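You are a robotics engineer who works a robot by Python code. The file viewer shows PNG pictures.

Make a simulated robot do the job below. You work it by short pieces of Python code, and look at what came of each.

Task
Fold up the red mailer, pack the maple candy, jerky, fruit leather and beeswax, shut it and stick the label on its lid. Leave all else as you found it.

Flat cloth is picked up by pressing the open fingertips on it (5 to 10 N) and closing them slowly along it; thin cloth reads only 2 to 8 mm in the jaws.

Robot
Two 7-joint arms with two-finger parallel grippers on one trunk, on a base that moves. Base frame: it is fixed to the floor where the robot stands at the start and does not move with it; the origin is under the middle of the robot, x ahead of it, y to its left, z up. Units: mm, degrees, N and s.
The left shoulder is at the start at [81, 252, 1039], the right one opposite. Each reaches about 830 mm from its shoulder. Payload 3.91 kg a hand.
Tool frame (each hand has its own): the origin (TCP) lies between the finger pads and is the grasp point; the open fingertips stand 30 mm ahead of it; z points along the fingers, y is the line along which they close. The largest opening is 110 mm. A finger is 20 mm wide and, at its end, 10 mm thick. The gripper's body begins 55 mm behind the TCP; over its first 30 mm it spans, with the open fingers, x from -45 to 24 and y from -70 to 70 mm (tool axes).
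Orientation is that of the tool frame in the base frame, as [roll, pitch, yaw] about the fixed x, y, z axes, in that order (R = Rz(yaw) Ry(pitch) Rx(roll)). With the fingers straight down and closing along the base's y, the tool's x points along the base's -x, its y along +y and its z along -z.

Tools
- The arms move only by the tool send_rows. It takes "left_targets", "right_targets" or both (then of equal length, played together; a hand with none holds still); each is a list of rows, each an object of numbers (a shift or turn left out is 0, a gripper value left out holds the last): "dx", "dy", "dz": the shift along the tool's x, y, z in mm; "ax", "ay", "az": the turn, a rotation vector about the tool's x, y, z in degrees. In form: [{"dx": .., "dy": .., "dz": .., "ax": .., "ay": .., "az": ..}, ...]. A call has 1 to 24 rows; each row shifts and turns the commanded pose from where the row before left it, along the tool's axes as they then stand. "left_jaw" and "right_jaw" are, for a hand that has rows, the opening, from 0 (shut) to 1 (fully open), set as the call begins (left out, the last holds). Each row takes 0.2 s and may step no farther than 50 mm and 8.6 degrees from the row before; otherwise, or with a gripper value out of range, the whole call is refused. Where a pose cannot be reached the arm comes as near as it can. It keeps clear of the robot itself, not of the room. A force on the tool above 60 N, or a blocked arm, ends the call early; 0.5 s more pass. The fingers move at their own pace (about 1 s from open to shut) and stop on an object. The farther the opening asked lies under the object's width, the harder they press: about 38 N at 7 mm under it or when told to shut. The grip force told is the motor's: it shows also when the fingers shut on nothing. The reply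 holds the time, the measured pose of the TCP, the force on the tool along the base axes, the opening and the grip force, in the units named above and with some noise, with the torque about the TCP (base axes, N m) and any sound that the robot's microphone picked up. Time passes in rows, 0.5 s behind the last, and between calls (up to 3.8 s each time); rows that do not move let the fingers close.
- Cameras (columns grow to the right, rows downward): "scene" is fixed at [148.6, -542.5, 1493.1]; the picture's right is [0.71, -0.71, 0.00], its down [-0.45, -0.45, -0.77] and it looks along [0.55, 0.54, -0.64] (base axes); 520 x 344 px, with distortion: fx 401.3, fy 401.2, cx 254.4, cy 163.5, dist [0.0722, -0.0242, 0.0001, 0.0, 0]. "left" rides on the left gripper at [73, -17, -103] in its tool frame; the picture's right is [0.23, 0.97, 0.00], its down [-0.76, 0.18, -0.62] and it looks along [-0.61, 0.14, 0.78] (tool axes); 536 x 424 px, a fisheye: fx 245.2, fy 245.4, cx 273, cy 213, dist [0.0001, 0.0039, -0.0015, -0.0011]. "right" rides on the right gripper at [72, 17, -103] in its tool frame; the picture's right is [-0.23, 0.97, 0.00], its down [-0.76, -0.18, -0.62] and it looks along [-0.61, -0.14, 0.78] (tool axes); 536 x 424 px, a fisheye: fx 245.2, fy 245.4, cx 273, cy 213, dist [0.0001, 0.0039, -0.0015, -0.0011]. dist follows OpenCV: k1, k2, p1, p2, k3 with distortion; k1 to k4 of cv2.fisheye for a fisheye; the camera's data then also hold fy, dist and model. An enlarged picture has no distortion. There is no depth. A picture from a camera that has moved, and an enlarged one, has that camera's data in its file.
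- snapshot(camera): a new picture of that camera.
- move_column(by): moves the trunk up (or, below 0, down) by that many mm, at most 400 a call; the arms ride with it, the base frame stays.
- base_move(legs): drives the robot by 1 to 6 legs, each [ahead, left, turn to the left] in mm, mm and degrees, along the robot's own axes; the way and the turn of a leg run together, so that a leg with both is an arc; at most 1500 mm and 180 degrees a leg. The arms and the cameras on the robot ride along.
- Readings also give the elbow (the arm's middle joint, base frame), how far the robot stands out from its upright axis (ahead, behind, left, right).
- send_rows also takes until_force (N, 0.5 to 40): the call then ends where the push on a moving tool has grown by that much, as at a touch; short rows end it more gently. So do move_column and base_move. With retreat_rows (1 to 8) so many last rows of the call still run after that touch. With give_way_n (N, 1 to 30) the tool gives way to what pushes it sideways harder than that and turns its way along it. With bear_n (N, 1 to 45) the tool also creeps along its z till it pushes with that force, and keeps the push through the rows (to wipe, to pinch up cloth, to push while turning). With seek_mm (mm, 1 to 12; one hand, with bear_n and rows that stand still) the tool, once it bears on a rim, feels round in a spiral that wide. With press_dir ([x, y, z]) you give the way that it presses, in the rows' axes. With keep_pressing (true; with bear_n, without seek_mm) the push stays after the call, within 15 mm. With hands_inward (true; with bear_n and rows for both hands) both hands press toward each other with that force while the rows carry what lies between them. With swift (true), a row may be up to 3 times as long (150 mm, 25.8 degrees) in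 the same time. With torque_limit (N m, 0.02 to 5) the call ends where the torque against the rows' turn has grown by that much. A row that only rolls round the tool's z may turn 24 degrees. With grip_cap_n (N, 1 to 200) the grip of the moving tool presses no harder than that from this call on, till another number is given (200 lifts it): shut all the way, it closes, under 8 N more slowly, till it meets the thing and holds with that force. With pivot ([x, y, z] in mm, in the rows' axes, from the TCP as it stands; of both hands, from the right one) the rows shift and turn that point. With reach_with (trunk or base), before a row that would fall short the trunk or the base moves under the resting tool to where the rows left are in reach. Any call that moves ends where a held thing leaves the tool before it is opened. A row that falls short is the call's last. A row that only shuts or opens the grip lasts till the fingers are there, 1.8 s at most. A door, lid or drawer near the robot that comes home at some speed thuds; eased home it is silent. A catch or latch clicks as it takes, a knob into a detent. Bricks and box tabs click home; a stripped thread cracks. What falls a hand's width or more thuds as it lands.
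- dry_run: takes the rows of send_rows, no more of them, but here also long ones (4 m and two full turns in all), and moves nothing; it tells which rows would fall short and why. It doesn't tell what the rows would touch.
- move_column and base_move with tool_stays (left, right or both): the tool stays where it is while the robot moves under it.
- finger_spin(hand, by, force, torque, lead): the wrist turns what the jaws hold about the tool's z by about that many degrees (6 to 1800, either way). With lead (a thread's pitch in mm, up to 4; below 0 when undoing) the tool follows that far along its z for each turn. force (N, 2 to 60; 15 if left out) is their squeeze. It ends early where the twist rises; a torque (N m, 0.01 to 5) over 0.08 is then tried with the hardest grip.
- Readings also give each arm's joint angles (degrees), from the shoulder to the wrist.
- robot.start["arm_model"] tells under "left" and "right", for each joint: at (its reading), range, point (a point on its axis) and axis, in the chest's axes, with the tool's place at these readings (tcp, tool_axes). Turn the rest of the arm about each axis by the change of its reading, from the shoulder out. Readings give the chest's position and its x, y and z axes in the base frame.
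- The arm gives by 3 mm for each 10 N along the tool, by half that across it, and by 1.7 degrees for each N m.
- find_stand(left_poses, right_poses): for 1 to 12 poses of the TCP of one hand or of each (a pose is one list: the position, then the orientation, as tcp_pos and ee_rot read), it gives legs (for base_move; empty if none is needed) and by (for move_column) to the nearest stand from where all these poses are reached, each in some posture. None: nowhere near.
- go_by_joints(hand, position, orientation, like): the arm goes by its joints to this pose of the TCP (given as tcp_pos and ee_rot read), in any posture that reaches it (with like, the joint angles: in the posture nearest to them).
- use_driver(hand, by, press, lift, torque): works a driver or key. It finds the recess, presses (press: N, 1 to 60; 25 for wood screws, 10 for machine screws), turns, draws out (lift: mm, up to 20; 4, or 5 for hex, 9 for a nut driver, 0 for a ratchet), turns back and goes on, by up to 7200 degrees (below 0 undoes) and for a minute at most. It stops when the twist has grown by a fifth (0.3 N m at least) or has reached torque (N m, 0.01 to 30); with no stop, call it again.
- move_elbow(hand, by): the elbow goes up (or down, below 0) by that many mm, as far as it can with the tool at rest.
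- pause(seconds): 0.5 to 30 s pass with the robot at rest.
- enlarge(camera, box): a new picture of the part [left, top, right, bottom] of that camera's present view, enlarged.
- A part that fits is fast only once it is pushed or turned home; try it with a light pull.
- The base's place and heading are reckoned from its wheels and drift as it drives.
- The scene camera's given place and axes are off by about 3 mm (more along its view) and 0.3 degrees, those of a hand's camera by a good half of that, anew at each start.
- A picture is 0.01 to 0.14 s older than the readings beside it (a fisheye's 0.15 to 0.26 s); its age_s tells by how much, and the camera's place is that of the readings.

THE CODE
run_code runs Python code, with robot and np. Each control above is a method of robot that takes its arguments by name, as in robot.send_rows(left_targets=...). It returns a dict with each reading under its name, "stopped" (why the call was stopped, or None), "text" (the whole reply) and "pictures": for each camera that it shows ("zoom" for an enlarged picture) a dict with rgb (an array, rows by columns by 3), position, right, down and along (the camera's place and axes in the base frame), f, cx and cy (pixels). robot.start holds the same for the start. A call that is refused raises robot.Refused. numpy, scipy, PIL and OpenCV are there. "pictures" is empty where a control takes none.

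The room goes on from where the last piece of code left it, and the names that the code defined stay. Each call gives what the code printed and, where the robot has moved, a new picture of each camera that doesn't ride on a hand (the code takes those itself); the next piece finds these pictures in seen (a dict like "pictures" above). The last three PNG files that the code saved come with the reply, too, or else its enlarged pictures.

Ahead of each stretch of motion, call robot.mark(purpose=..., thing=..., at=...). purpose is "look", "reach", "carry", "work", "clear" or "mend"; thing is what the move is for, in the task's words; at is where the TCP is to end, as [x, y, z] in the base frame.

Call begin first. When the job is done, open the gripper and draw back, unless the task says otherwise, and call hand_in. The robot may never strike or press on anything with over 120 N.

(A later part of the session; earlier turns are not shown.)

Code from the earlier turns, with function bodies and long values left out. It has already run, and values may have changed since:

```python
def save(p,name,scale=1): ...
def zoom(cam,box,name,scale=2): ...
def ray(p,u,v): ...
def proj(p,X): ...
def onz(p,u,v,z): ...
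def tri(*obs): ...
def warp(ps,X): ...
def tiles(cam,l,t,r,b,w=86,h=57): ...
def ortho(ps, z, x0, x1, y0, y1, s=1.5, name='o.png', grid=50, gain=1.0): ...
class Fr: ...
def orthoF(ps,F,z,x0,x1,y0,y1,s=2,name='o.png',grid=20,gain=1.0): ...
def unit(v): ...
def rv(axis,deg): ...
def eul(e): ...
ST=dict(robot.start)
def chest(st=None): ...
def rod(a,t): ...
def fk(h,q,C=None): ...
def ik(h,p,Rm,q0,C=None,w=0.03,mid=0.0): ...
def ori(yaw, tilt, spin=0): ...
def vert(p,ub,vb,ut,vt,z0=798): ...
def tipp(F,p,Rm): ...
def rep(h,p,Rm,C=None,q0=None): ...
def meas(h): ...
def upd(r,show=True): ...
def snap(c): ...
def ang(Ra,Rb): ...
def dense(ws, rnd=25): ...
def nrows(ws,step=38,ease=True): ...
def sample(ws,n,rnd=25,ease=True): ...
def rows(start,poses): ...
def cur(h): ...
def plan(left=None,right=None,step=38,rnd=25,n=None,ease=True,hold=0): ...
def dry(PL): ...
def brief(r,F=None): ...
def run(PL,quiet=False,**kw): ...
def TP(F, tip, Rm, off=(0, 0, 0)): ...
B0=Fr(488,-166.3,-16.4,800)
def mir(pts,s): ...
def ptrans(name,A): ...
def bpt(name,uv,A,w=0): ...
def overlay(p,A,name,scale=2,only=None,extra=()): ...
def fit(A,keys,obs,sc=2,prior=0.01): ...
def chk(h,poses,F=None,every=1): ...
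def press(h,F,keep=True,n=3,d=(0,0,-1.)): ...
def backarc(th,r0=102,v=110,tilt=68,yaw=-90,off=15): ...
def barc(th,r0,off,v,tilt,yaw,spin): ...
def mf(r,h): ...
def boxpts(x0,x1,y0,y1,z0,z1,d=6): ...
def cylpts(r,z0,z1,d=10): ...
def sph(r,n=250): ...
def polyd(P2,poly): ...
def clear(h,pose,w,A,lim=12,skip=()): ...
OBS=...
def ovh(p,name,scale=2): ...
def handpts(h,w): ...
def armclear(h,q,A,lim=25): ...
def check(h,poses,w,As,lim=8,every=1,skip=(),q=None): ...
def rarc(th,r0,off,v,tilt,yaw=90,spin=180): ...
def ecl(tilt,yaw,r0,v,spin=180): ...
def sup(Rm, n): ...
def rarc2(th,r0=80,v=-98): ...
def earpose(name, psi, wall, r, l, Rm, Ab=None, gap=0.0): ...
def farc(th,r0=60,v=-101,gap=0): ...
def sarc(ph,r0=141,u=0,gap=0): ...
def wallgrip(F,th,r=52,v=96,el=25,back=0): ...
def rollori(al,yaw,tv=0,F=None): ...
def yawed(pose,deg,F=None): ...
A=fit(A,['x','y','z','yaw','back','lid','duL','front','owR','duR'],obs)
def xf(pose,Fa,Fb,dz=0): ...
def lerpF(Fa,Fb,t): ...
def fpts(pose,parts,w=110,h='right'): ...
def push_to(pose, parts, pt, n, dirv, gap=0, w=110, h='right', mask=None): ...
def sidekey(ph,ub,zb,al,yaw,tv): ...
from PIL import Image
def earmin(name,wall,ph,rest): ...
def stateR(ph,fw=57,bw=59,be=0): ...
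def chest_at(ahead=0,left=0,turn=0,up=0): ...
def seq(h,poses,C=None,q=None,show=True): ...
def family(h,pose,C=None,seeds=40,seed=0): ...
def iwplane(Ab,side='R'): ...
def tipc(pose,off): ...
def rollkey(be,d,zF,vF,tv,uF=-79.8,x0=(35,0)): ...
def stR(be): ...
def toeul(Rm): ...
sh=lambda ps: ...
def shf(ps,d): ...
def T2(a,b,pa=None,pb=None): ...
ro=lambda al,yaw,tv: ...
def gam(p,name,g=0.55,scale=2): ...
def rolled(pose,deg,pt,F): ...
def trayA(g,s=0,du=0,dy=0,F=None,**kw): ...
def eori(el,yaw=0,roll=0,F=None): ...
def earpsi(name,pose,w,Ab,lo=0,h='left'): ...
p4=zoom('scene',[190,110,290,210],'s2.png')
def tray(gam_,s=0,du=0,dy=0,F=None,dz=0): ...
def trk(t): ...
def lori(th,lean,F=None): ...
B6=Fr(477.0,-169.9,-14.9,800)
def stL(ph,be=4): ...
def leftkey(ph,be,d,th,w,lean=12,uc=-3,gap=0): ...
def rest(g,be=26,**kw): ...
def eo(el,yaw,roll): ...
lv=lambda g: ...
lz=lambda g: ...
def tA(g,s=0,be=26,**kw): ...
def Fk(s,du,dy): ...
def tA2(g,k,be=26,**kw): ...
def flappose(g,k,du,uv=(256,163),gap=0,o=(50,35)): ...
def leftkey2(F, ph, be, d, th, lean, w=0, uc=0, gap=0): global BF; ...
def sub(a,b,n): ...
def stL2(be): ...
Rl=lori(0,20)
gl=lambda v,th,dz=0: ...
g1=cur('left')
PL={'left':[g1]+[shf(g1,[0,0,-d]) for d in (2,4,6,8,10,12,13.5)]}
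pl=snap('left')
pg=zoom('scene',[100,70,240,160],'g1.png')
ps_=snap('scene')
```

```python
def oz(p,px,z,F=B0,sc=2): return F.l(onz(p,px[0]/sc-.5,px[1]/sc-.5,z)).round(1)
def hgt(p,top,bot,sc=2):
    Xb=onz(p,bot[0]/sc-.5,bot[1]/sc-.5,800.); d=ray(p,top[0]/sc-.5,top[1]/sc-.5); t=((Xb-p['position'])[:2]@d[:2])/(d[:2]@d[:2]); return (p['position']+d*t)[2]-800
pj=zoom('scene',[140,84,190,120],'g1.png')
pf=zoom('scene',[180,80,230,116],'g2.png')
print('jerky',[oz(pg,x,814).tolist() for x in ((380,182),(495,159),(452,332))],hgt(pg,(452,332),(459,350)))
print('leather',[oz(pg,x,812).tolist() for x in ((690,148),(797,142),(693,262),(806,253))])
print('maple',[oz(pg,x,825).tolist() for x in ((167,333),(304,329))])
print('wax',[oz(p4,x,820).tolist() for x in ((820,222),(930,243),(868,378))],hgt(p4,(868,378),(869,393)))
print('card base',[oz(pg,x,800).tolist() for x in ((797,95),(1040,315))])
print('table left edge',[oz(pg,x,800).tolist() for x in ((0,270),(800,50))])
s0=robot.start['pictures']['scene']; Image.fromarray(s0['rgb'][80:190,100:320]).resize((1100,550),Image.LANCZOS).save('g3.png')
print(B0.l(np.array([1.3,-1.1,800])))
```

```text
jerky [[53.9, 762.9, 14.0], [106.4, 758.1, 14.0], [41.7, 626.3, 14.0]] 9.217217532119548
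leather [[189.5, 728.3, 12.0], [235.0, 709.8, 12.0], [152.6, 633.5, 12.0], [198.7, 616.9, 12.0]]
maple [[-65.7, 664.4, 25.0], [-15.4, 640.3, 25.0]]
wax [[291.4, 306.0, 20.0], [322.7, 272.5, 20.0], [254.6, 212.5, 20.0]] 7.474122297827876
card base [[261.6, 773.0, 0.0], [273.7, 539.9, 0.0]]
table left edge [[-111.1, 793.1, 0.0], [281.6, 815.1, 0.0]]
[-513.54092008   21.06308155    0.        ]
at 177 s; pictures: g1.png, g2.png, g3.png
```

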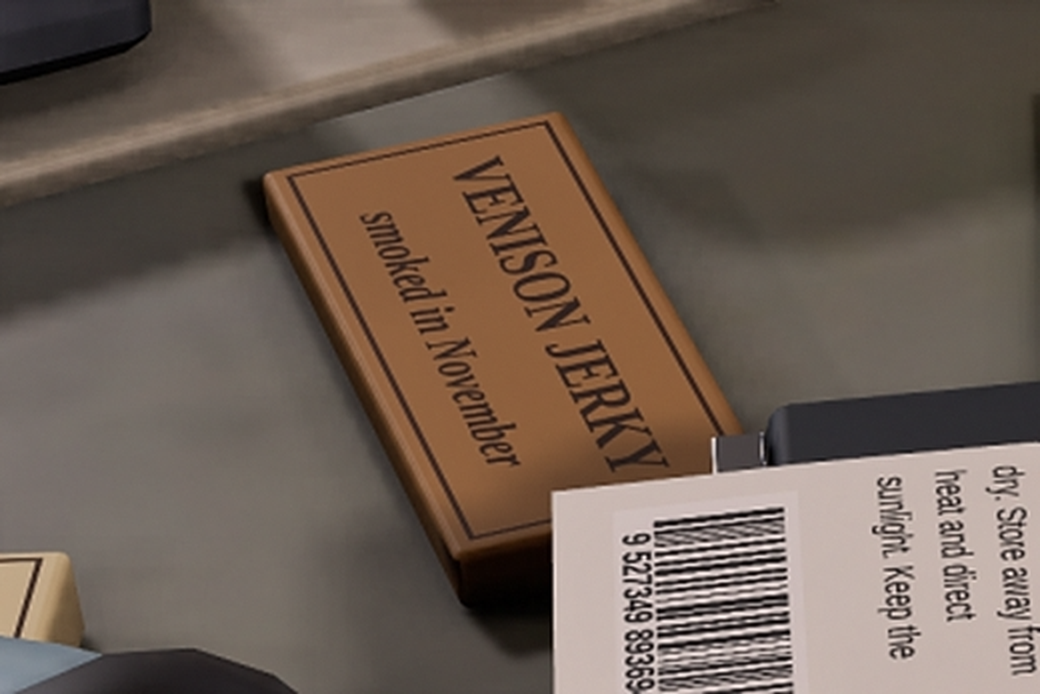

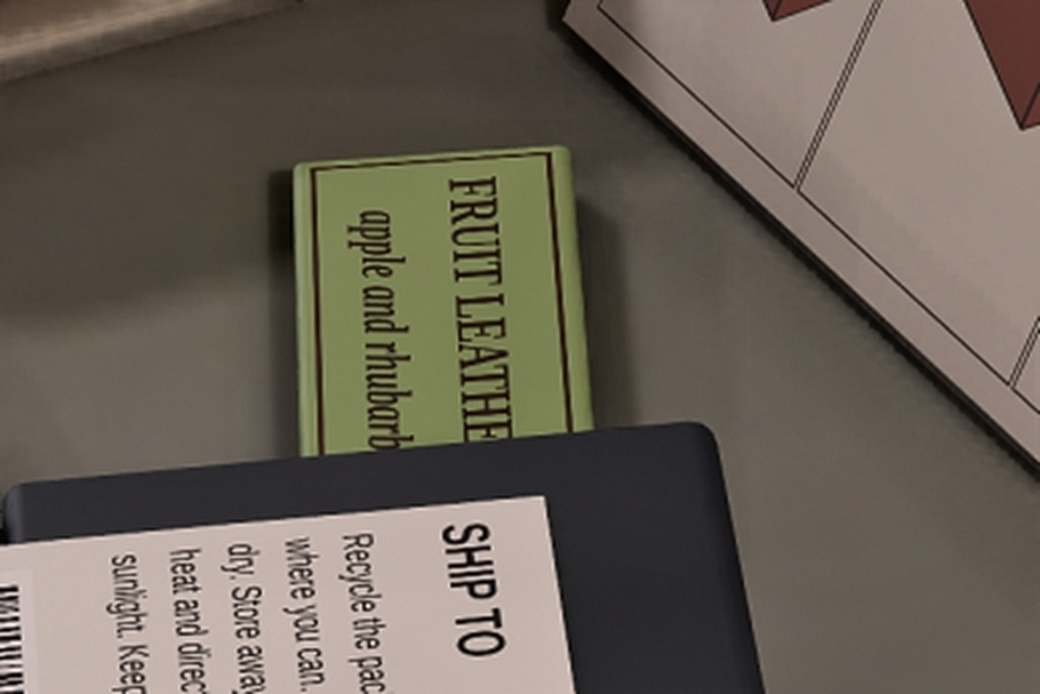

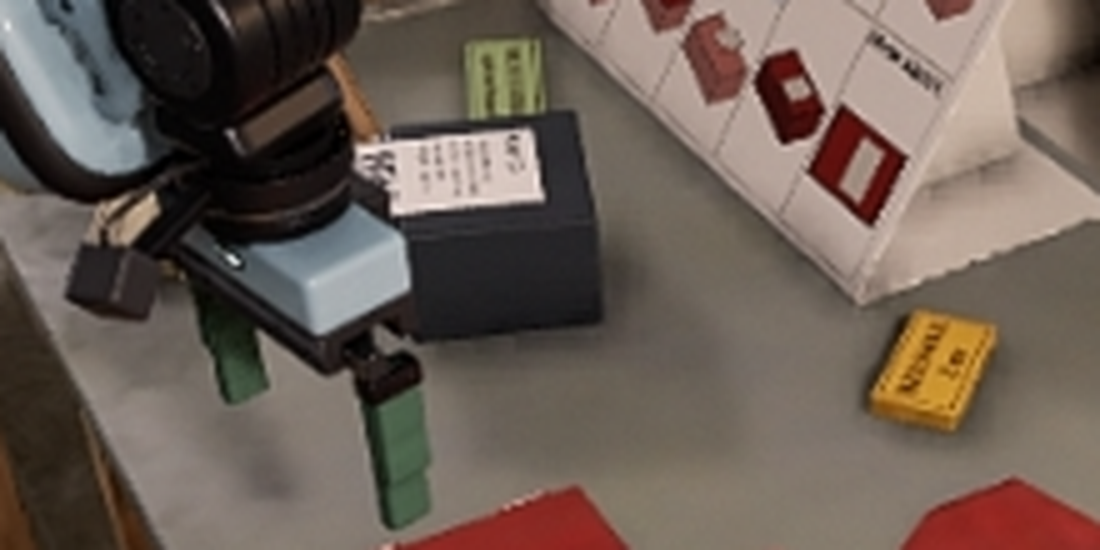

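```python
A.update(owL=90,spL=90,iwL=90,beL=90,feL=90)
def down(ang_,lean=0,F=B0):
    # fingers down; camera toward heading ang_ (in F); lean: body tilts toward the camera's side
    return F.R@rv([0,0,1],ang_+180)@rv([0,1,0],-lean)@ori(0,0,0)
G={'maple':dict(c=(-58,614),a=-115.5,L=85,W=56,H=25),'jerky':dict(c=(74,692),a=-95,L=137,W=53,H=13),'leather':dict(c=(190,663),a=-111,L=120,W=49,H=10),'wax':dict(c=(273,259),a=-138.7,L=91,W=46,H=18)}
print(B0.R.T@down(-115.5)[:,0], ang(down(180,0,B6),lori(0,0)))
for st in ((150,105,0,0),):
    C=chest_at(*st); q=None
    for n,g in G.items():
        print(n); qs=seq('left',[TP(B0,[*g['c'],110],down(g['a'],12 if n=='wax' else 0)),TP(B0,[*g['c'],4],down(g['a'],12 if n=='wax' else 0)),TP(B6,[0,45,150],down(180,0,B6)),TP(B6,[4,-45,8],down(180,0,B6))],C,q); q=qs[2]
PK=TP(B6,[-130,-390,140],rollori(0,90,-20,B6))
seq('right',[TP(B6,[-22,-117,100],rollori(0,90,-20,B6)),PK])
print(robot.start['stands out'] if 'stands out' in robot.start else None, ST['stands out'])
```

```text
[-0.4305111  -0.90258528  0.        ] 1.4121296868598498e-14
maple
   l [88, 99, -72, 125, 89, -81, 90] e0 d349 elb [-316.  732.  378.]
   l [77, 94, -79, 120, 78, -66, 93] e0 d372 elb [-288.  733.  357.]
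   l [115, -3, -88, 99, 91, -92, 102] e0 d463 elb [ 32. 352. 361.]
   l [99, -19, -98, 72, 77, -83, 94] e0 d552 elb [ -6. 260. 274.]
jerky
   l [109, 79, -88, 89, 89, -86, 93] e0 d500 elb [-205.  719.  350.]
   l [95, 75, -89, 84, 87, -72, 93] e0 d516 elb [-191.  713.  321.]
   l [118, -3, -91, 99, 93, -88, 101] e0 d463 elb [ 32. 352. 379.]
   l [101, -20, -100, 72, 79, -81, 94] e0 d552 elb [ -5. 259. 281.]
leather
   l [112, 57, -92, 62, 91, -86, 72] e0 d581 elb [-91. 660. 350.]
   l [100, 53, -90, 55, 89, -76, 70] e0 d595 elb [-81. 646. 301.]
   l [119, -3, -92, 99, 94, -87, 101] e0 d463 elb [ 32. 352. 382.]
   l [101, -20, -100, 72, 79, -81, 94] e0 d552 elb [ -5. 259. 282.]
wax
   l [115, 13, -98, 62, 82, -83, 91] e0 d579 elb [ 33. 441. 359.]
   l [104, 10, -98, 55, 75, -76, 90] e0 d595 elb [ 28. 426. 294.]
   l [119, -3, -92, 99, 94, -87, 101] e0 d463 elb [ 32. 352. 381.]
   l [101, -20, -100, 72, 79, -81, 94] e0 d552 elb [ -5. 259. 281.]
   r [123, 40, -110, 121, 68, -72, -94] e0 d368 elb [-178. -403.  391.]
   r [117, 99, -95, 135, 76, -72, -143] e0 d303 elb [-473. -543.  355.]
[538.0, 316.0, 413.0, 619.0] [556.0, 284.0, 428.0, 485.0]
at 177 s; pictures: none, as the robot has not moved
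```

```python
def p6(ps): return ps[0].round(1).tolist()+np.round(toeul(ps[1]),1).tolist()
poses=[TP(B0,[*g['c'],4],down(g['a'],12 if n in('wax',) else 0)) for n,g in G.items()]+[TP(B6,[4,-45,8],down(180,0,B6)),TP(B6,[4,45,8],down(180,0,B6)),TP(B6,[4,-45,130],down(180,0,B6))]
r=robot.find_stand(left_poses=[p6(x) for x in poses]); print(r['text'])
for st in ((150,70,0,0),(165,70,0,0),(150,60,-8,0)):
    C=chest_at(*st); print(st); seq('left',poses,C,q=[100,40,-88,90,85,-80,90])
```

```text
legs: [[225.0, 75.0, 0.0], [0.0, 0.0, -15.0]]
by: 0.0
(150, 70, 0, 0)
   l [89, 95, -91, 115, 80, -65, 85] e0 d394 elb [-300.  698.  358.]
   l [92, 75, -85, 77, 88, -73, 86] e0 d537 elb [-192.  678.  317.]
   l [97, 52, -83, 47, 87, -78, 62] e0 d612 elb [-79. 606. 292.]
   l [101, 15, -90, 59, 68, -79, 87] e0 d586 elb [ 21. 422. 279.]
   l [97, -12, -96, 81, 73, -86, 95] e0 d525 elb [  4. 262. 259.]
   l [100, 3, -98, 100, 74, -84, 99] e0 d458 elb [ 23. 351. 268.]
   l [114, -12, -91, 86, 89, -90, 99] e0 d508 elb [ 20. 263. 353.]
(165, 70, 0, 0)
   l [89, 98, -92, 117, 80, -64, 85] e0 d384 elb [-297.  697.  364.]
   l [91, 78, -85, 81, 88, -72, 87] e0 d526 elb [-191.  683.  322.]
   l [96, 56, -83, 53, 87, -77, 65] e0 d599 elb [-80. 621. 295.]
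   l [100, 18, -91, 65, 68, -80, 91] e0 d572 elb [ 33. 436. 278.]
   l [97, -12, -96, 84, 73, -86, 98] e0 d516 elb [ 18. 262. 257.]
   l [99, 3, -99, 102, 73, -84, 102] e0 d448 elb [ 37. 349. 266.]
   l [114, -12, -91, 89, 89, -89, 101] e0 d500 elb [ 35. 262. 353.]
(150, 60, -8, 0)
   l [88, 108, -97, 117, 82, -58, 81] e0 d386 elb [-287.  675.  389.]
   l [89, 88, -88, 81, 93, -67, 84] e0 d525 elb [-182.  667.  343.]
   l [94, 67, -84, 56, 91, -74, 64] e0 d593 elb [-77. 615. 306.]
   l [100, 31, -90, 74, 68, -80, 94] e0 d549 elb [ 45. 447. 283.]
   l [98, -2, -96, 92, 73, -85, 103] e0 d490 elb [ 45. 259. 261.]
   l [100, 13, -99, 109, 73, -84, 106] e0 d422 elb [ 59. 346. 272.]
   l [114, -1, -91, 96, 90, -89, 106] e0 d472 elb [ 59. 259. 357.]
at 177 s; pictures: scene
```

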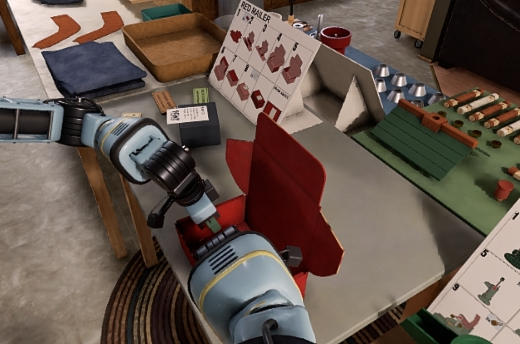

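```python
gL=(cur('left')[0]+[0,0,11.5],cur('left')[1]); gRr=(cur('right')[0]+[0,0,1.5],cur('right')[1])
robot.mark(purpose='clear',thing='red mailer',at=(gL[0]-90*gL[1][:,2]).round(0).tolist())
r=run({'left':[gL],'right':[gRr]},quiet=True)
back=lambda ps,d:(ps[0]-d*ps[1][:,2],ps[1])
PL={'left':[gL,gL]+[back(gL,d) for d in(20,55,85)],'right':[gRr,gRr]+[back(gRr,d) for d in(20,55,88)]}
r=run(PL,left_jaw=30/110,right_jaw=30/110,grip_cap_n=200)
p2=zoom('scene',[140,140,340,290],'s1.png')
pl=snap('left'); gam(pl,'l.png',0.7); pr=snap('right'); gam(pr,'r.png',0.7)
```

```text
t=179.7 stop=None
 l tcp [477.1 -51.8 926.5] tip(box) [-19.9 114.1  98.4] F [1.  0.2 0.7] w 30.1 g 0 err [ 0.7 -1.4 -0.6] 0.4 q [88, 25, -70, 115, 50, -103, 78]
 r tcp [ 414.3 -272.6  925.3] tip(box) [ -23.8 -115.7   97.1] F [-0.1  0.2  0. ] w 29.8 g 0 err [-0.   1.1 -1.2] 0.3 q [131, 37, -119, 122, 69, -66, -90]
  | left joints allow a turn about the tool's z of: [270.0, -100.0]
  | right joints allow a turn about the tool's z of: [290.0, -90.0]
at 180 s; pictures: scene, s1.png, l.png, r.png
```

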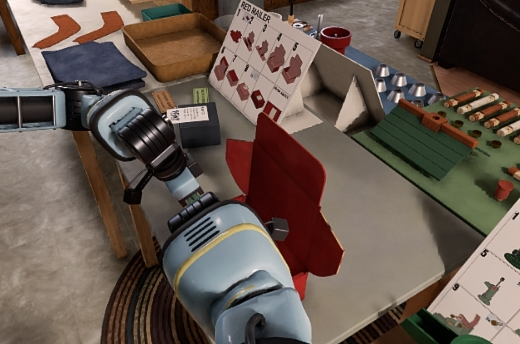

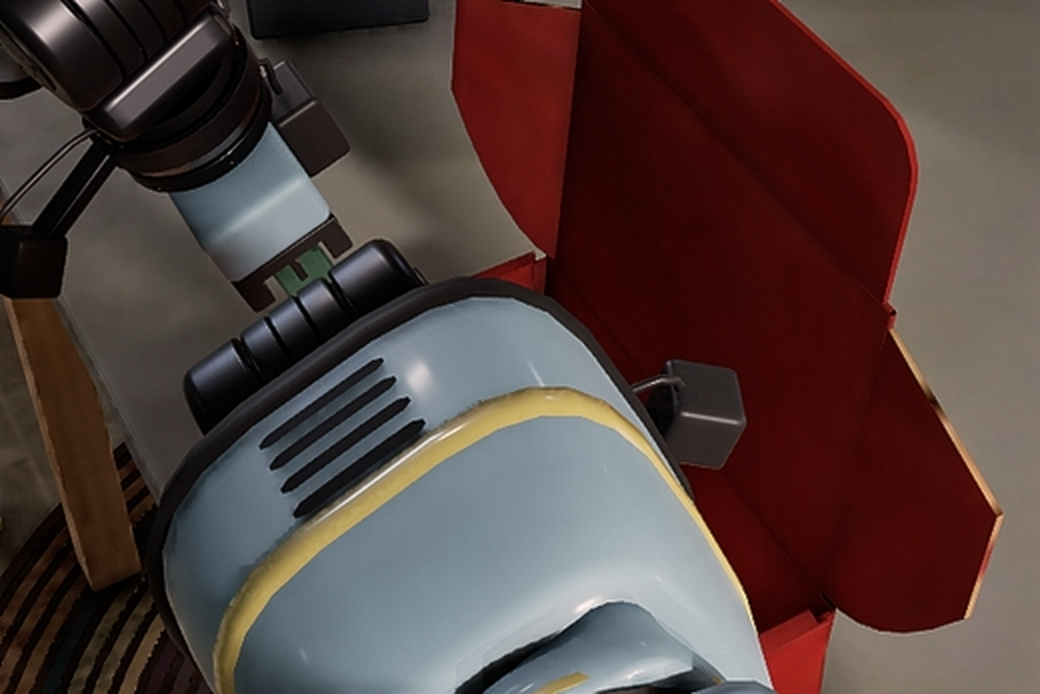

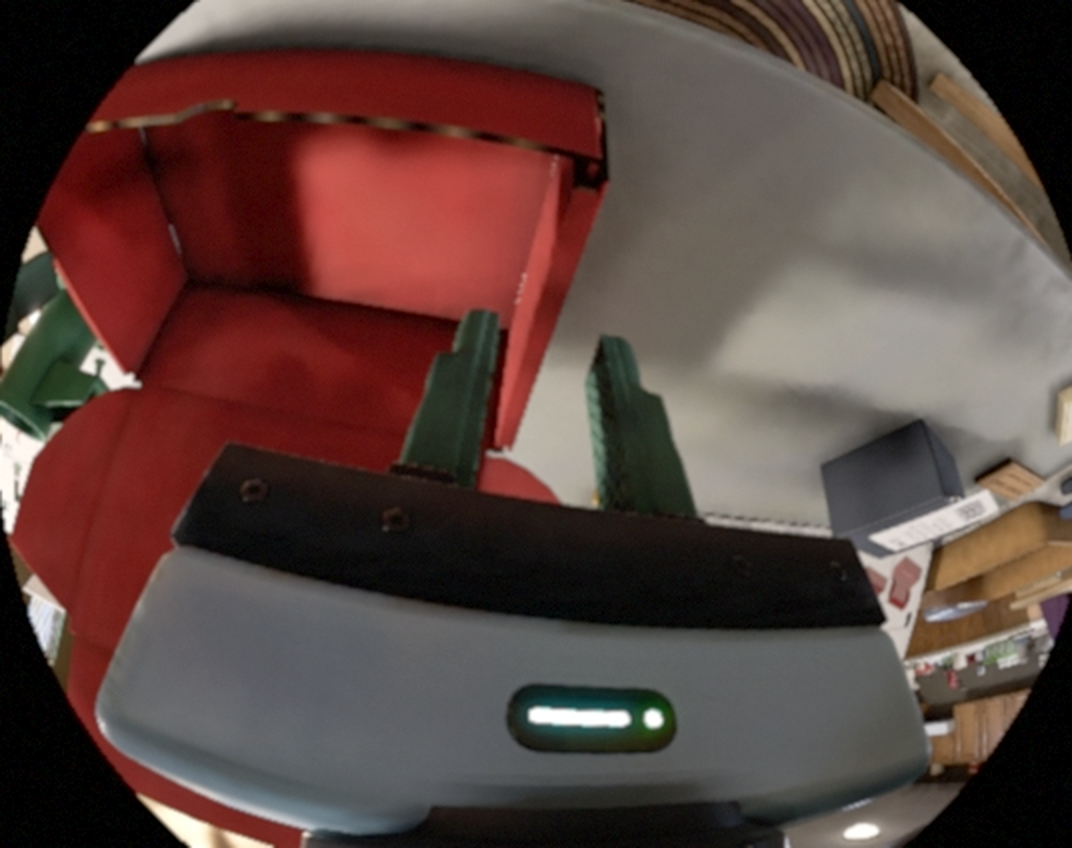

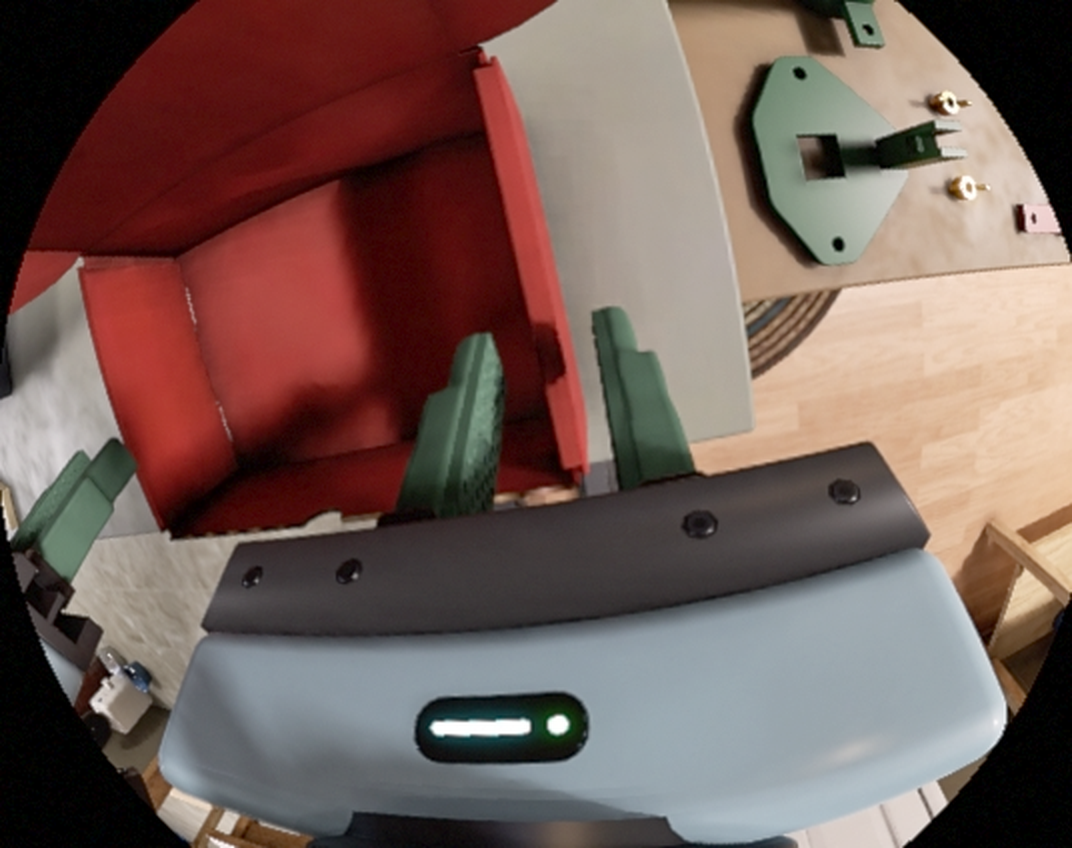

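```python
g=G['maple']; HV=TP(B0,[*g['c'],95],down(g['a']))
PK=TP(B6,[-60,-300,135],rollori(0,90,-20,B6))
MID=TP(B0,[-60,330,125],down(-155,10))
PL=plan(left=[MID,HV],right=[TP(B6,[-40,-170,125],rollori(0,90,-20,B6)),PK],step=44,rnd=40)
if 'short' not in dry(PL)['text']:
    robot.mark(purpose='reach',thing='maple candy',at=HV[0].round(0).tolist())
    r=run(PL,left_jaw=84/110)
    pl=snap('left'); save(pl,'l.png',2)
    p2=zoom('scene',[140,140,360,310],'s1.png')
```

```text
dry 13 rows: every row is in reach
t=182.8 stop=None
 l tcp [607.4 442.  924.2] tip(box) [-31.3 624.6  94.2] F [-0.   0.1 -0.2] w 84.0 g 0 err [ 1.7  2.9 -0.8] 0.4 q [80, 74, -53, 79, 81, -92, 65]
 r tcp [ 331.  -442.   962.1] tip(box) [ -60.9 -300.5  133.9] F [0.4 0.8 0.2] w 29.8 g 0 err [-1.  -0.3 -1.1] 0.2 q [141, 75, -123, 130, 74, -69, -122]
  | left joints allow a turn about the tool's z of: [230.0, -100.0]
  | right joints allow a turn about the tool's z of: [290.0, -50.0]
at 183 s; pictures: scene, l.png, s1.png
```

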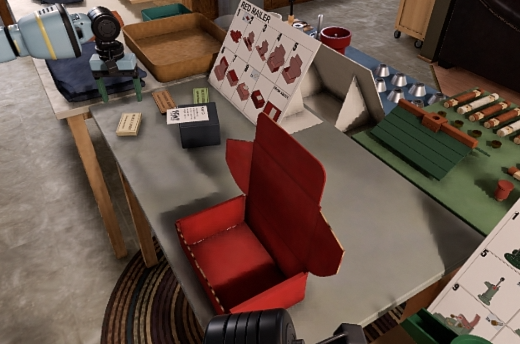

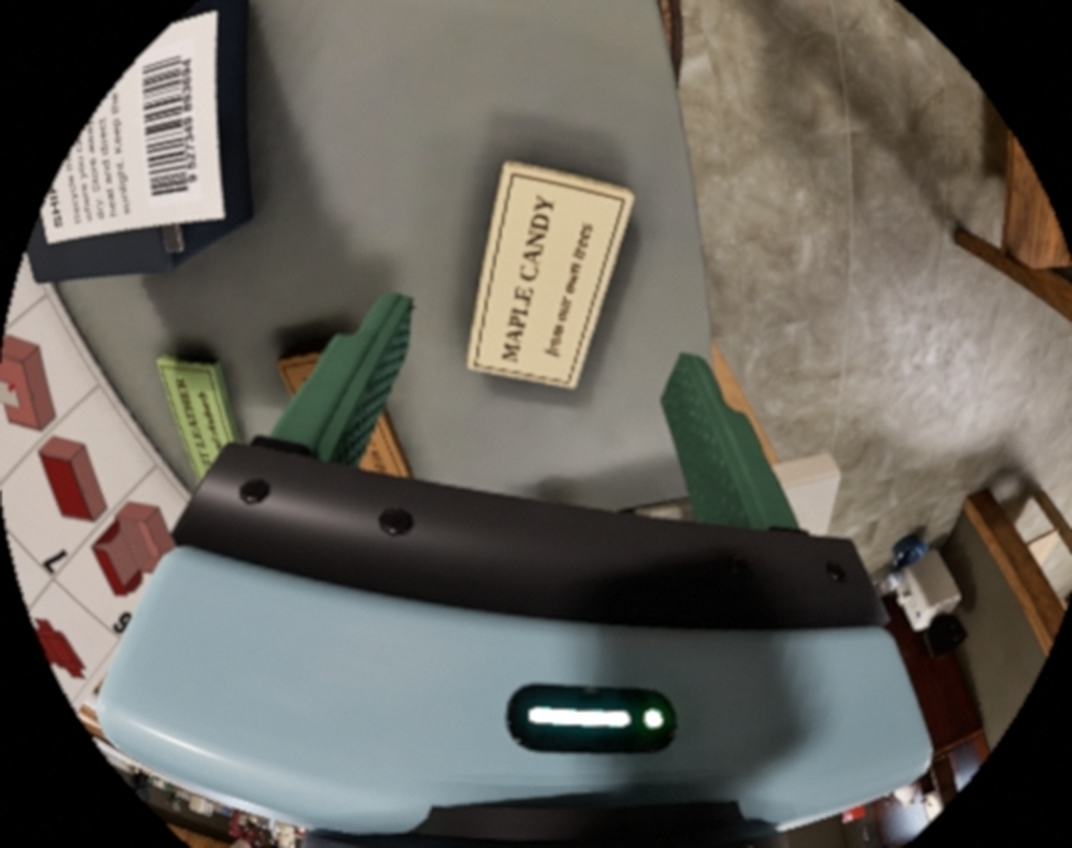

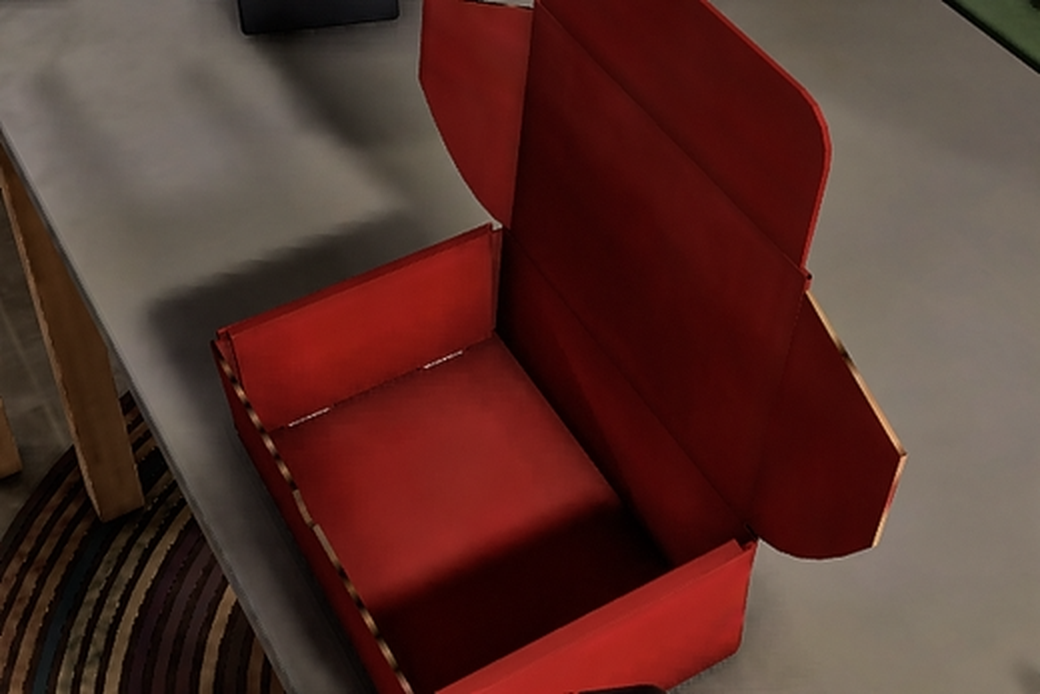

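```python
pm=zoom('scene',[105,106,155,142],'g1.png')
p_,R_=meas('left'); w=ST['left_grip_width']
print('tips seen at',[(proj(pl,p_+R_@np.array([x,s*w/2,30]))*2+1).round(0).tolist() for s in(-1,1) for x in(10,-10)])
def rect(p,px,z,F=B0):
    X=np.array([F.l(onz(p,a/2-.5,b/2-.5,z))[:2] for a,b in px]); e=np.roll(X,-1,0)-X; L=np.linalg.norm(e,axis=1)
    i=0 if L[0]+L[2]>L[1]+L[3] else 1; d=unit(np.r_[e[i]-e[i+2],0]); 
    if d[1]>0: d=-d
    print('z',z,'c',X.mean(0).round(1),'sides',L.round(1),'ang %.1f'%np.degrees(np.arctan2(d[1],d[0]))); return X.mean(0),np.degrees(np.arctan2(d[1],d[0]))
mp=[(505,162),(634,191),(575,388),(468,366)]
for z in (815,820,825): rect(pl,mp,z)
```

```text
tips seen at [[419.0, 295.0], [414.0, 352.0], [687.0, 351.0], [665.0, 401.0]]
z 815 c [-52.3 625.7] sides [ 55.7 104.4  56.1 102.9] ang -115.0
z 820 c [-52.8 623.8] sides [ 54.3 101.9  54.8 100.5] ang -115.0
z 825 c [-53.3 621.9] sides [53.  99.4 53.4 98. ] ang -115.0
at 183 s; pictures: g1.png
```

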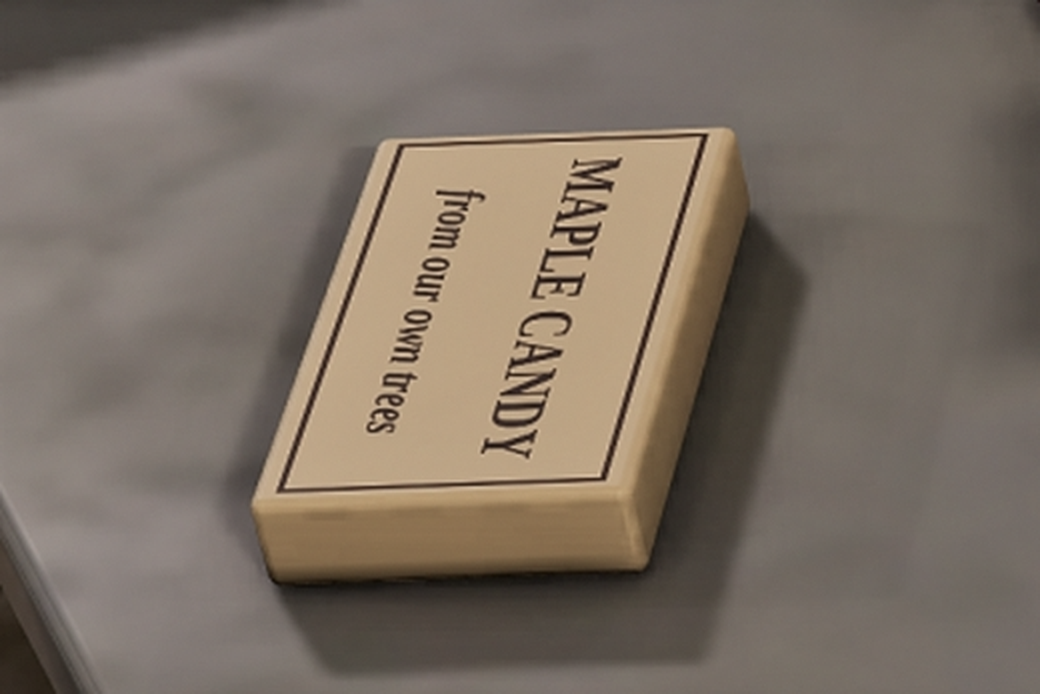

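```python
print(hgt(pm,(627,492),(645,573)),hgt(pm,(250,503),(272,585)))
for z in (818,): rect(pm,[(380,140),(733,127),(628,492),(250,503)],z)
obs=[(p2,'base',(56,111.5),(462,352)),(p2,'base',(24,111.5),(424,367)),(p2,'base',(-24,111.5),(329,409)),(p2,'base',(-56,111.5),(289,425)),(p2,'owL',(77,197.5),(491,226)),(p2,'owL',(-77,197.5),(218,334)),(p2,'owR',(77,-197.5),(755,543)),(p2,'owR',(77,-119),(741,646)),(p2,'lid',(304,-107.5),(806,273)),(p2,'front',(-155,115.5),(214,343)),(p2,'duL',(218,178),(419,72)),(p2,'duR',(273,-178),(903,456))]
Af=fit(A,['x','y','yaw','back','front','duL','duR'],obs); print(B6.l(np.array([Af['x'],Af['y'],800])))
overlay(p2,Af,'s2.png')
```

```text
15.130151401079843 15.326308912258696
z 818 c [-60.8 616.4] sides [ 56.4 103.3  56.7 102.3] ang -115.3
{'x': 479.0, 'y': -169.7, 'yaw': -14.1, 'back': 86.2, 'front': 86.4, 'duL': 14.5, 'duR': 2.8} res [3.7 5.2 4.3 4.6 2.1 1.1 1.3 1.1 1.8 0.3 3.3 0.5]
[1.88103927 0.66186357 0.        ]
at 183 s; pictures: s2.png
```

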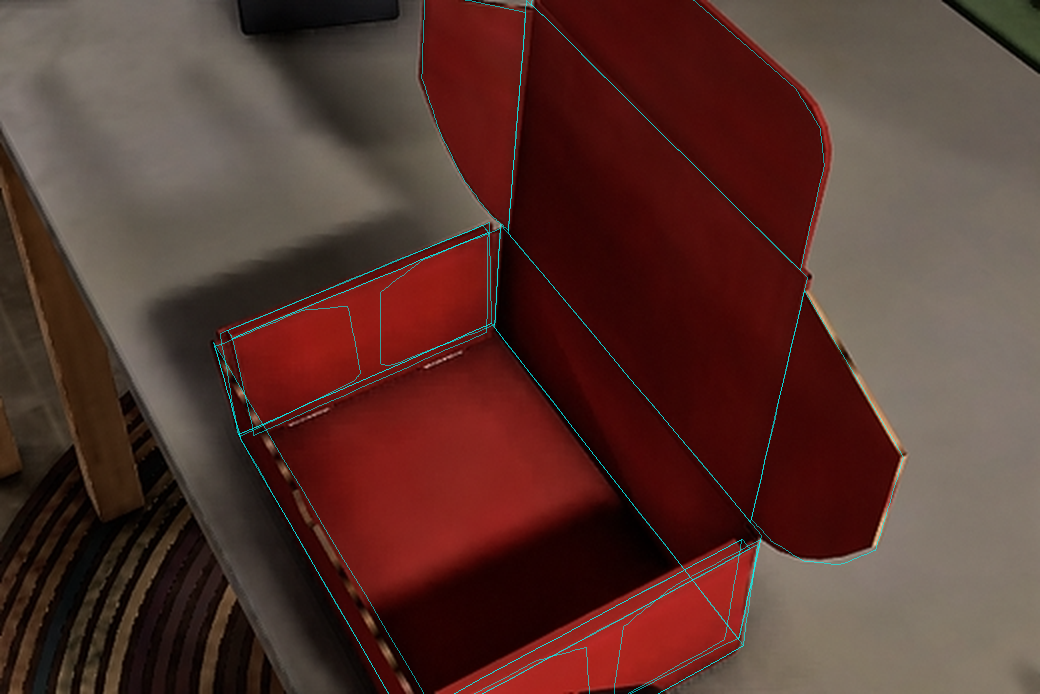

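```python
def snapL():
    p=dict(snap('left')); p['cx']-=3.4; p['cy']+=1.2; return p
pl=snapL(); c,a=rect(pl,mp,815.5)
GP=TP(B0,[*c,3.5],down(a))
robot.mark(purpose='reach',thing='maple candy',at=GP[0].round(0).tolist())
r=run(plan(left=[(GP[0]+[0,0,35],GP[1]),GP],step=30,rnd=10))
r=run({'left':[GP]*2},left_jaw=0.3,grip_cap_n=20)
pl=snapL(); save(pl,'l.png',2)
```

```text
z 815.5 c [-55.8 625. ] sides [ 55.5 103.7  55.8 102.1] ang -114.7
t=184.1 stop=None
 l tcp [612.7 449.6 831.3] tip(box) [-28.2 633.5   1.3] F [-1.2 -0.5 -0.4] w 84.0 g 0 err [ 1.7  0.6 -2.2] 0.2 q [72, 69, -54, 71, 78, -81, 62]
 r tcp [ 331.1 -442.   962.1] tip(box) [ -60.8 -300.5  133.9] F [-1.1  0.1  0.3] w 29.8 g 0 err [-0.9 -0.3 -1.1] 0.2 q [141, 75, -123, 130, 73, -69, -122]
  | left joints allow a turn about the tool's z of: [230.0, -110.0]
t=185.8 stop=None
 l tcp [612.6 449.1 831.2] tip(box) [-28.1 633.2   1.2] F [-0.3  0.   0.6] w 57.5 g 18 err [ 1.6  0.1 -2.3] 0.4 q [72, 69, -54, 71, 78, -81, 62]
 r tcp [ 331.1 -442.   962. ] tip(box) [ -60.8 -300.5  133.8] F [-0.4  1.4  0.1] w 29.8 g 0 err [-0.9 -0.3 -1.2] 0.2 q [141, 75, -123, 130, 73, -69, -122]
  | left_mean force: [0.09, -0.06, 0.02]
  | right_mean force: [0.07, -0.17, 0.02]
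  | left joints allow a turn about the tool's z of: [230.0, -110.0]
at 186 s; pictures: scene, l.png
```

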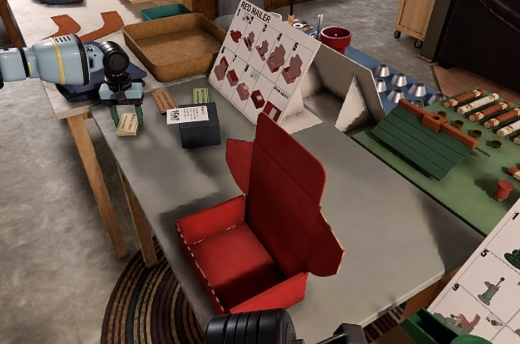

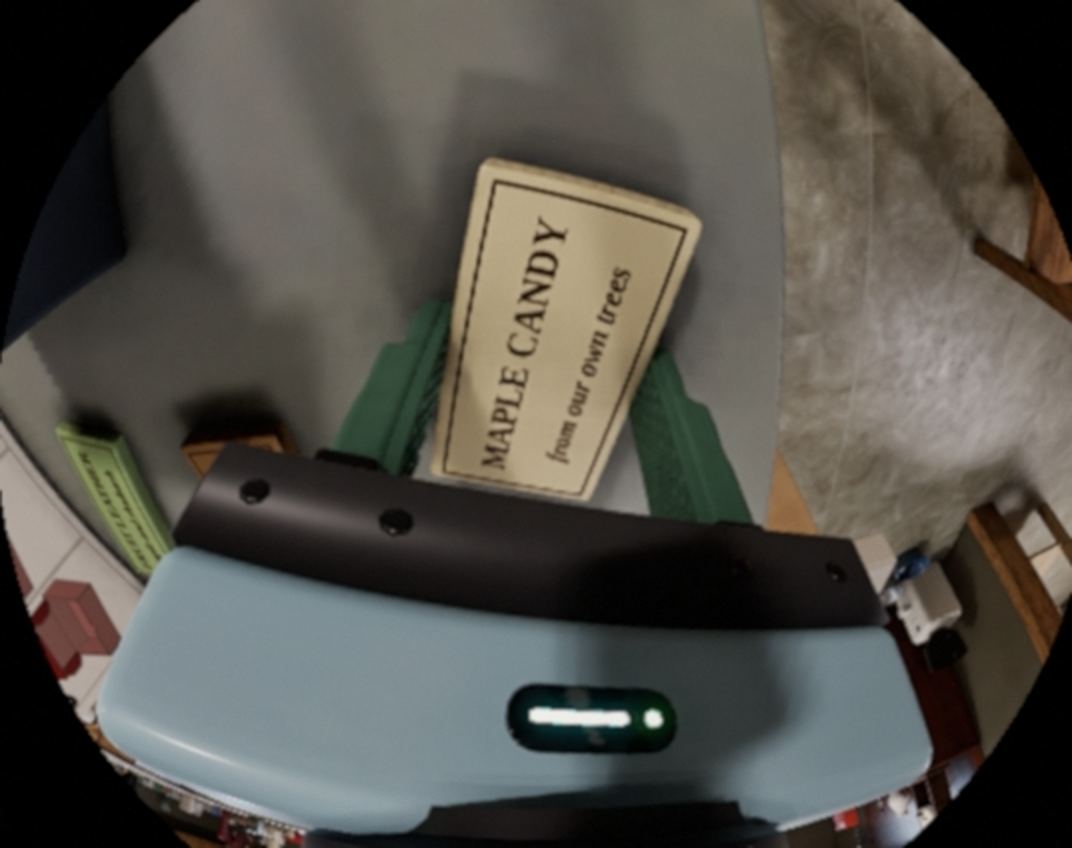

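```python
print(A)
print(G)
p=snap('scene'); save(p,'s.png',2)
```

```text
{'x': 477.0, 'y': -169.9, 'yaw': -14.9, 'back': 85.4, 'z': 802.5, 'lid': -1, 'duL': 18, 'pitch': 0, 'beR': 90, 'duR': 5, 'front': 85, 'feR': 90, 'owR': 90, 'spR': 90, 'iwR': 90, 'roll': 0, 'beL': 90, 'owL': 90, 'feL': 90, 'spL': 90, 'iwL': 90}
{'maple': {'c': (-58, 614), 'a': -115.5, 'L': 85, 'W': 56, 'H': 25}, 'jerky': {'c': (74, 692), 'a': -95, 'L': 137, 'W': 53, 'H': 13}, 'leather': {'c': (190, 663), 'a': -111, 'L': 120, 'W': 49, 'H': 10}, 'wax': {'c': (273, 259), 'a': -138.7, 'L': 91, 'W': 46, 'H': 18}}
at 186 s; pictures: s.png
```

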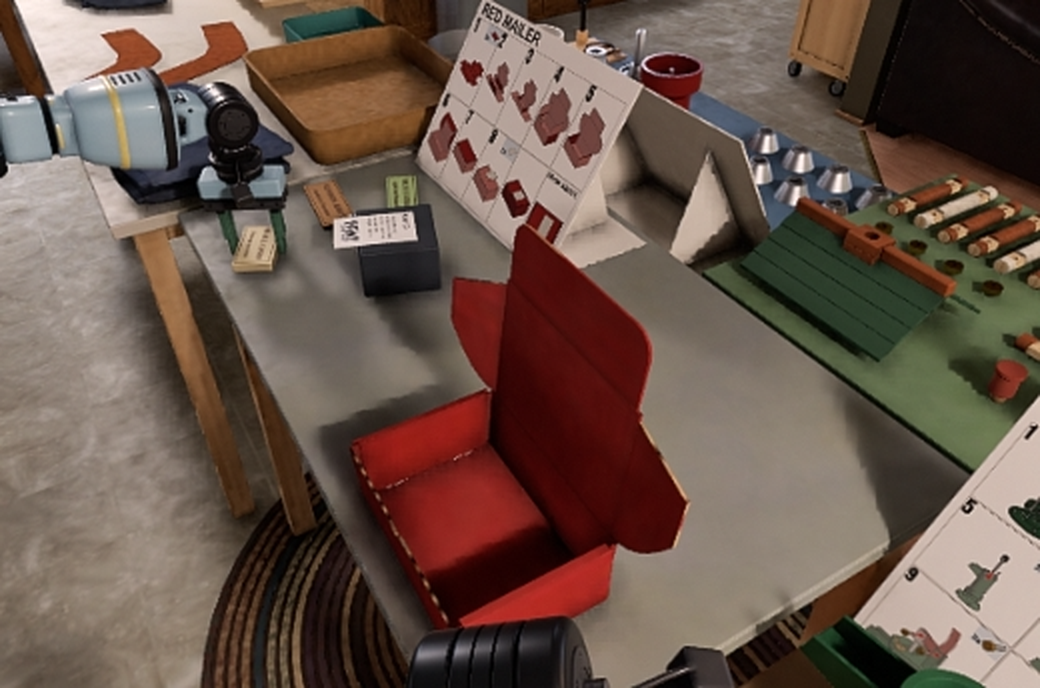

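```python
Rb=down(180,0,B6)
W=[TP(B0,[-58,622,95],down(-118)),TP(B0,[-72,545,135],down(-130)),TP(B6,[-12,60,135],down(-172,0,B6)),TP(B6,[0,-45,115],Rb),TP(B6,[0,-45,25],Rb)]
PL=plan(left=W,step=42,rnd=30)
print(len(PL['left']))
check('left',PL['left'],58,A,lim=15,every=2)
dry(PL)
print(OBS.keys())
p=snapL(); save(p,'l.png',2)
```

```text
22
l 0 [-30. 632.  28.] q [76, 72, -56, 75, 80, -83, 63]  
l 2 [-35. 614. 101.] q [86, 76, -61, 82, 83, -91, 63]  
l 4 [-46. 541. 134.] q [94, 77, -66, 97, 86, -94, 67]  
l 6 [-41. 459. 135.] q [101, 72, -74, 105, 87, -94, 74]  
l 8 [-35. 376. 135.] q [108, 63, -83, 110, 88, -93, 80]  
l 10 [-29. 293. 135.] q [114, 52, -89, 110, 89, -90, 85]  
l 12 [-23. 211. 135.] q [117, 39, -93, 107, 91, -88, 88]  
l 14 [-17. 128. 135.] q [118, 26, -95, 100, 93, -86, 87]  
l 16 [-10.  45. 132.] q [118, 12, -96, 88, 94, -85, 83]  
l 18 [ -1. -32. 114.] q [115, -2, -96, 73, 92, -85, 75]  
l 20 [  0. -45.  42.] q [107, -5, -97, 67, 85, -81, 73]  
l 21 [ -0. -45.  25.] q [104, -5, -96, 65, 83, -81, 72]  
dry 22 rows: every row is in reach
dict_keys(['DISP', 'WAX', 'PUMP', 'CAP'])
at 186 s; pictures: scene, l.png
```

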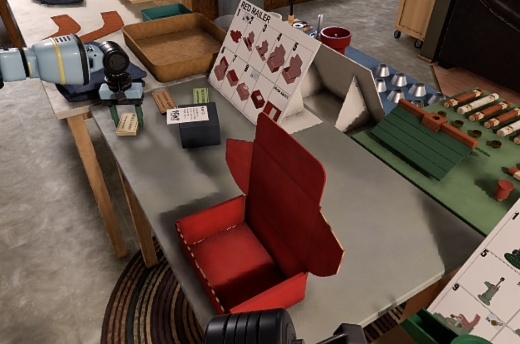

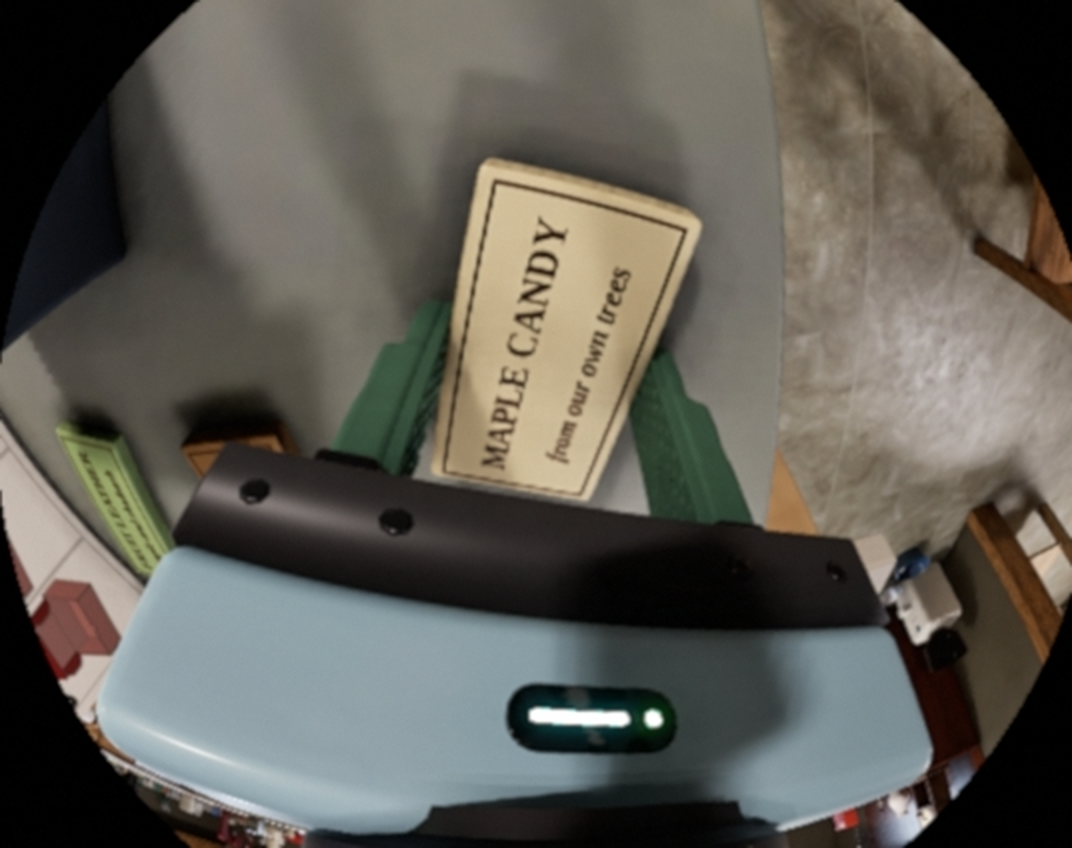

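```python
W=[TP(B0,[-58,622,95],down(-118)),TP(B0,[-72,545,135],down(-130)),TP(B6,[-12,60,135],down(-172,0,B6)),TP(B6,[0,-45,115],Rb),TP(B6,[0,-45,14],Rb)]
PL=plan(left=W,step=42,rnd=30)
print(len(PL['left']),clear('left',TP(B6,[0,-45,4.4],Rb),72,A,lim=15))
robot.mark(purpose='carry',thing='maple candy',at=TP(B6,[0,-45,4.4],Rb)[0].tolist())
r=run(PL)
p=snapL(); save(p,'l.png',2)
```

```text
23 ['tip+-base 2', 'tip+-TABLE 4', 'tip--base 2', 'tip--TABLE 4', 'fin--iwR 12', 'body-spR 12', 'body-iwR 11']
t=190.8 stop=None
 l tcp [ 468.3 -213.3  842.1] tip(box) [  2.8 -44.2  12.1] F [-0.3  0.6 -1.2] w 57.3 g 18 err [ 2.9  0.1 -1.9] 0.1 q [95, -6, -84, 64, 69, -88, 69]
 r tcp [ 331.1 -442.   962.2] tip(box) [ -60.8 -300.5  134. ] F [-0.6  0.  -0.2] w 29.8 g 0 err [-0.9 -0.3 -1. ] 0.2 q [140, 75, -122, 130, 73, -69, -122]
  | left joints allow a turn about the tool's z of: [240.0, -110.0]
at 191 s; pictures: scene, l.png
```

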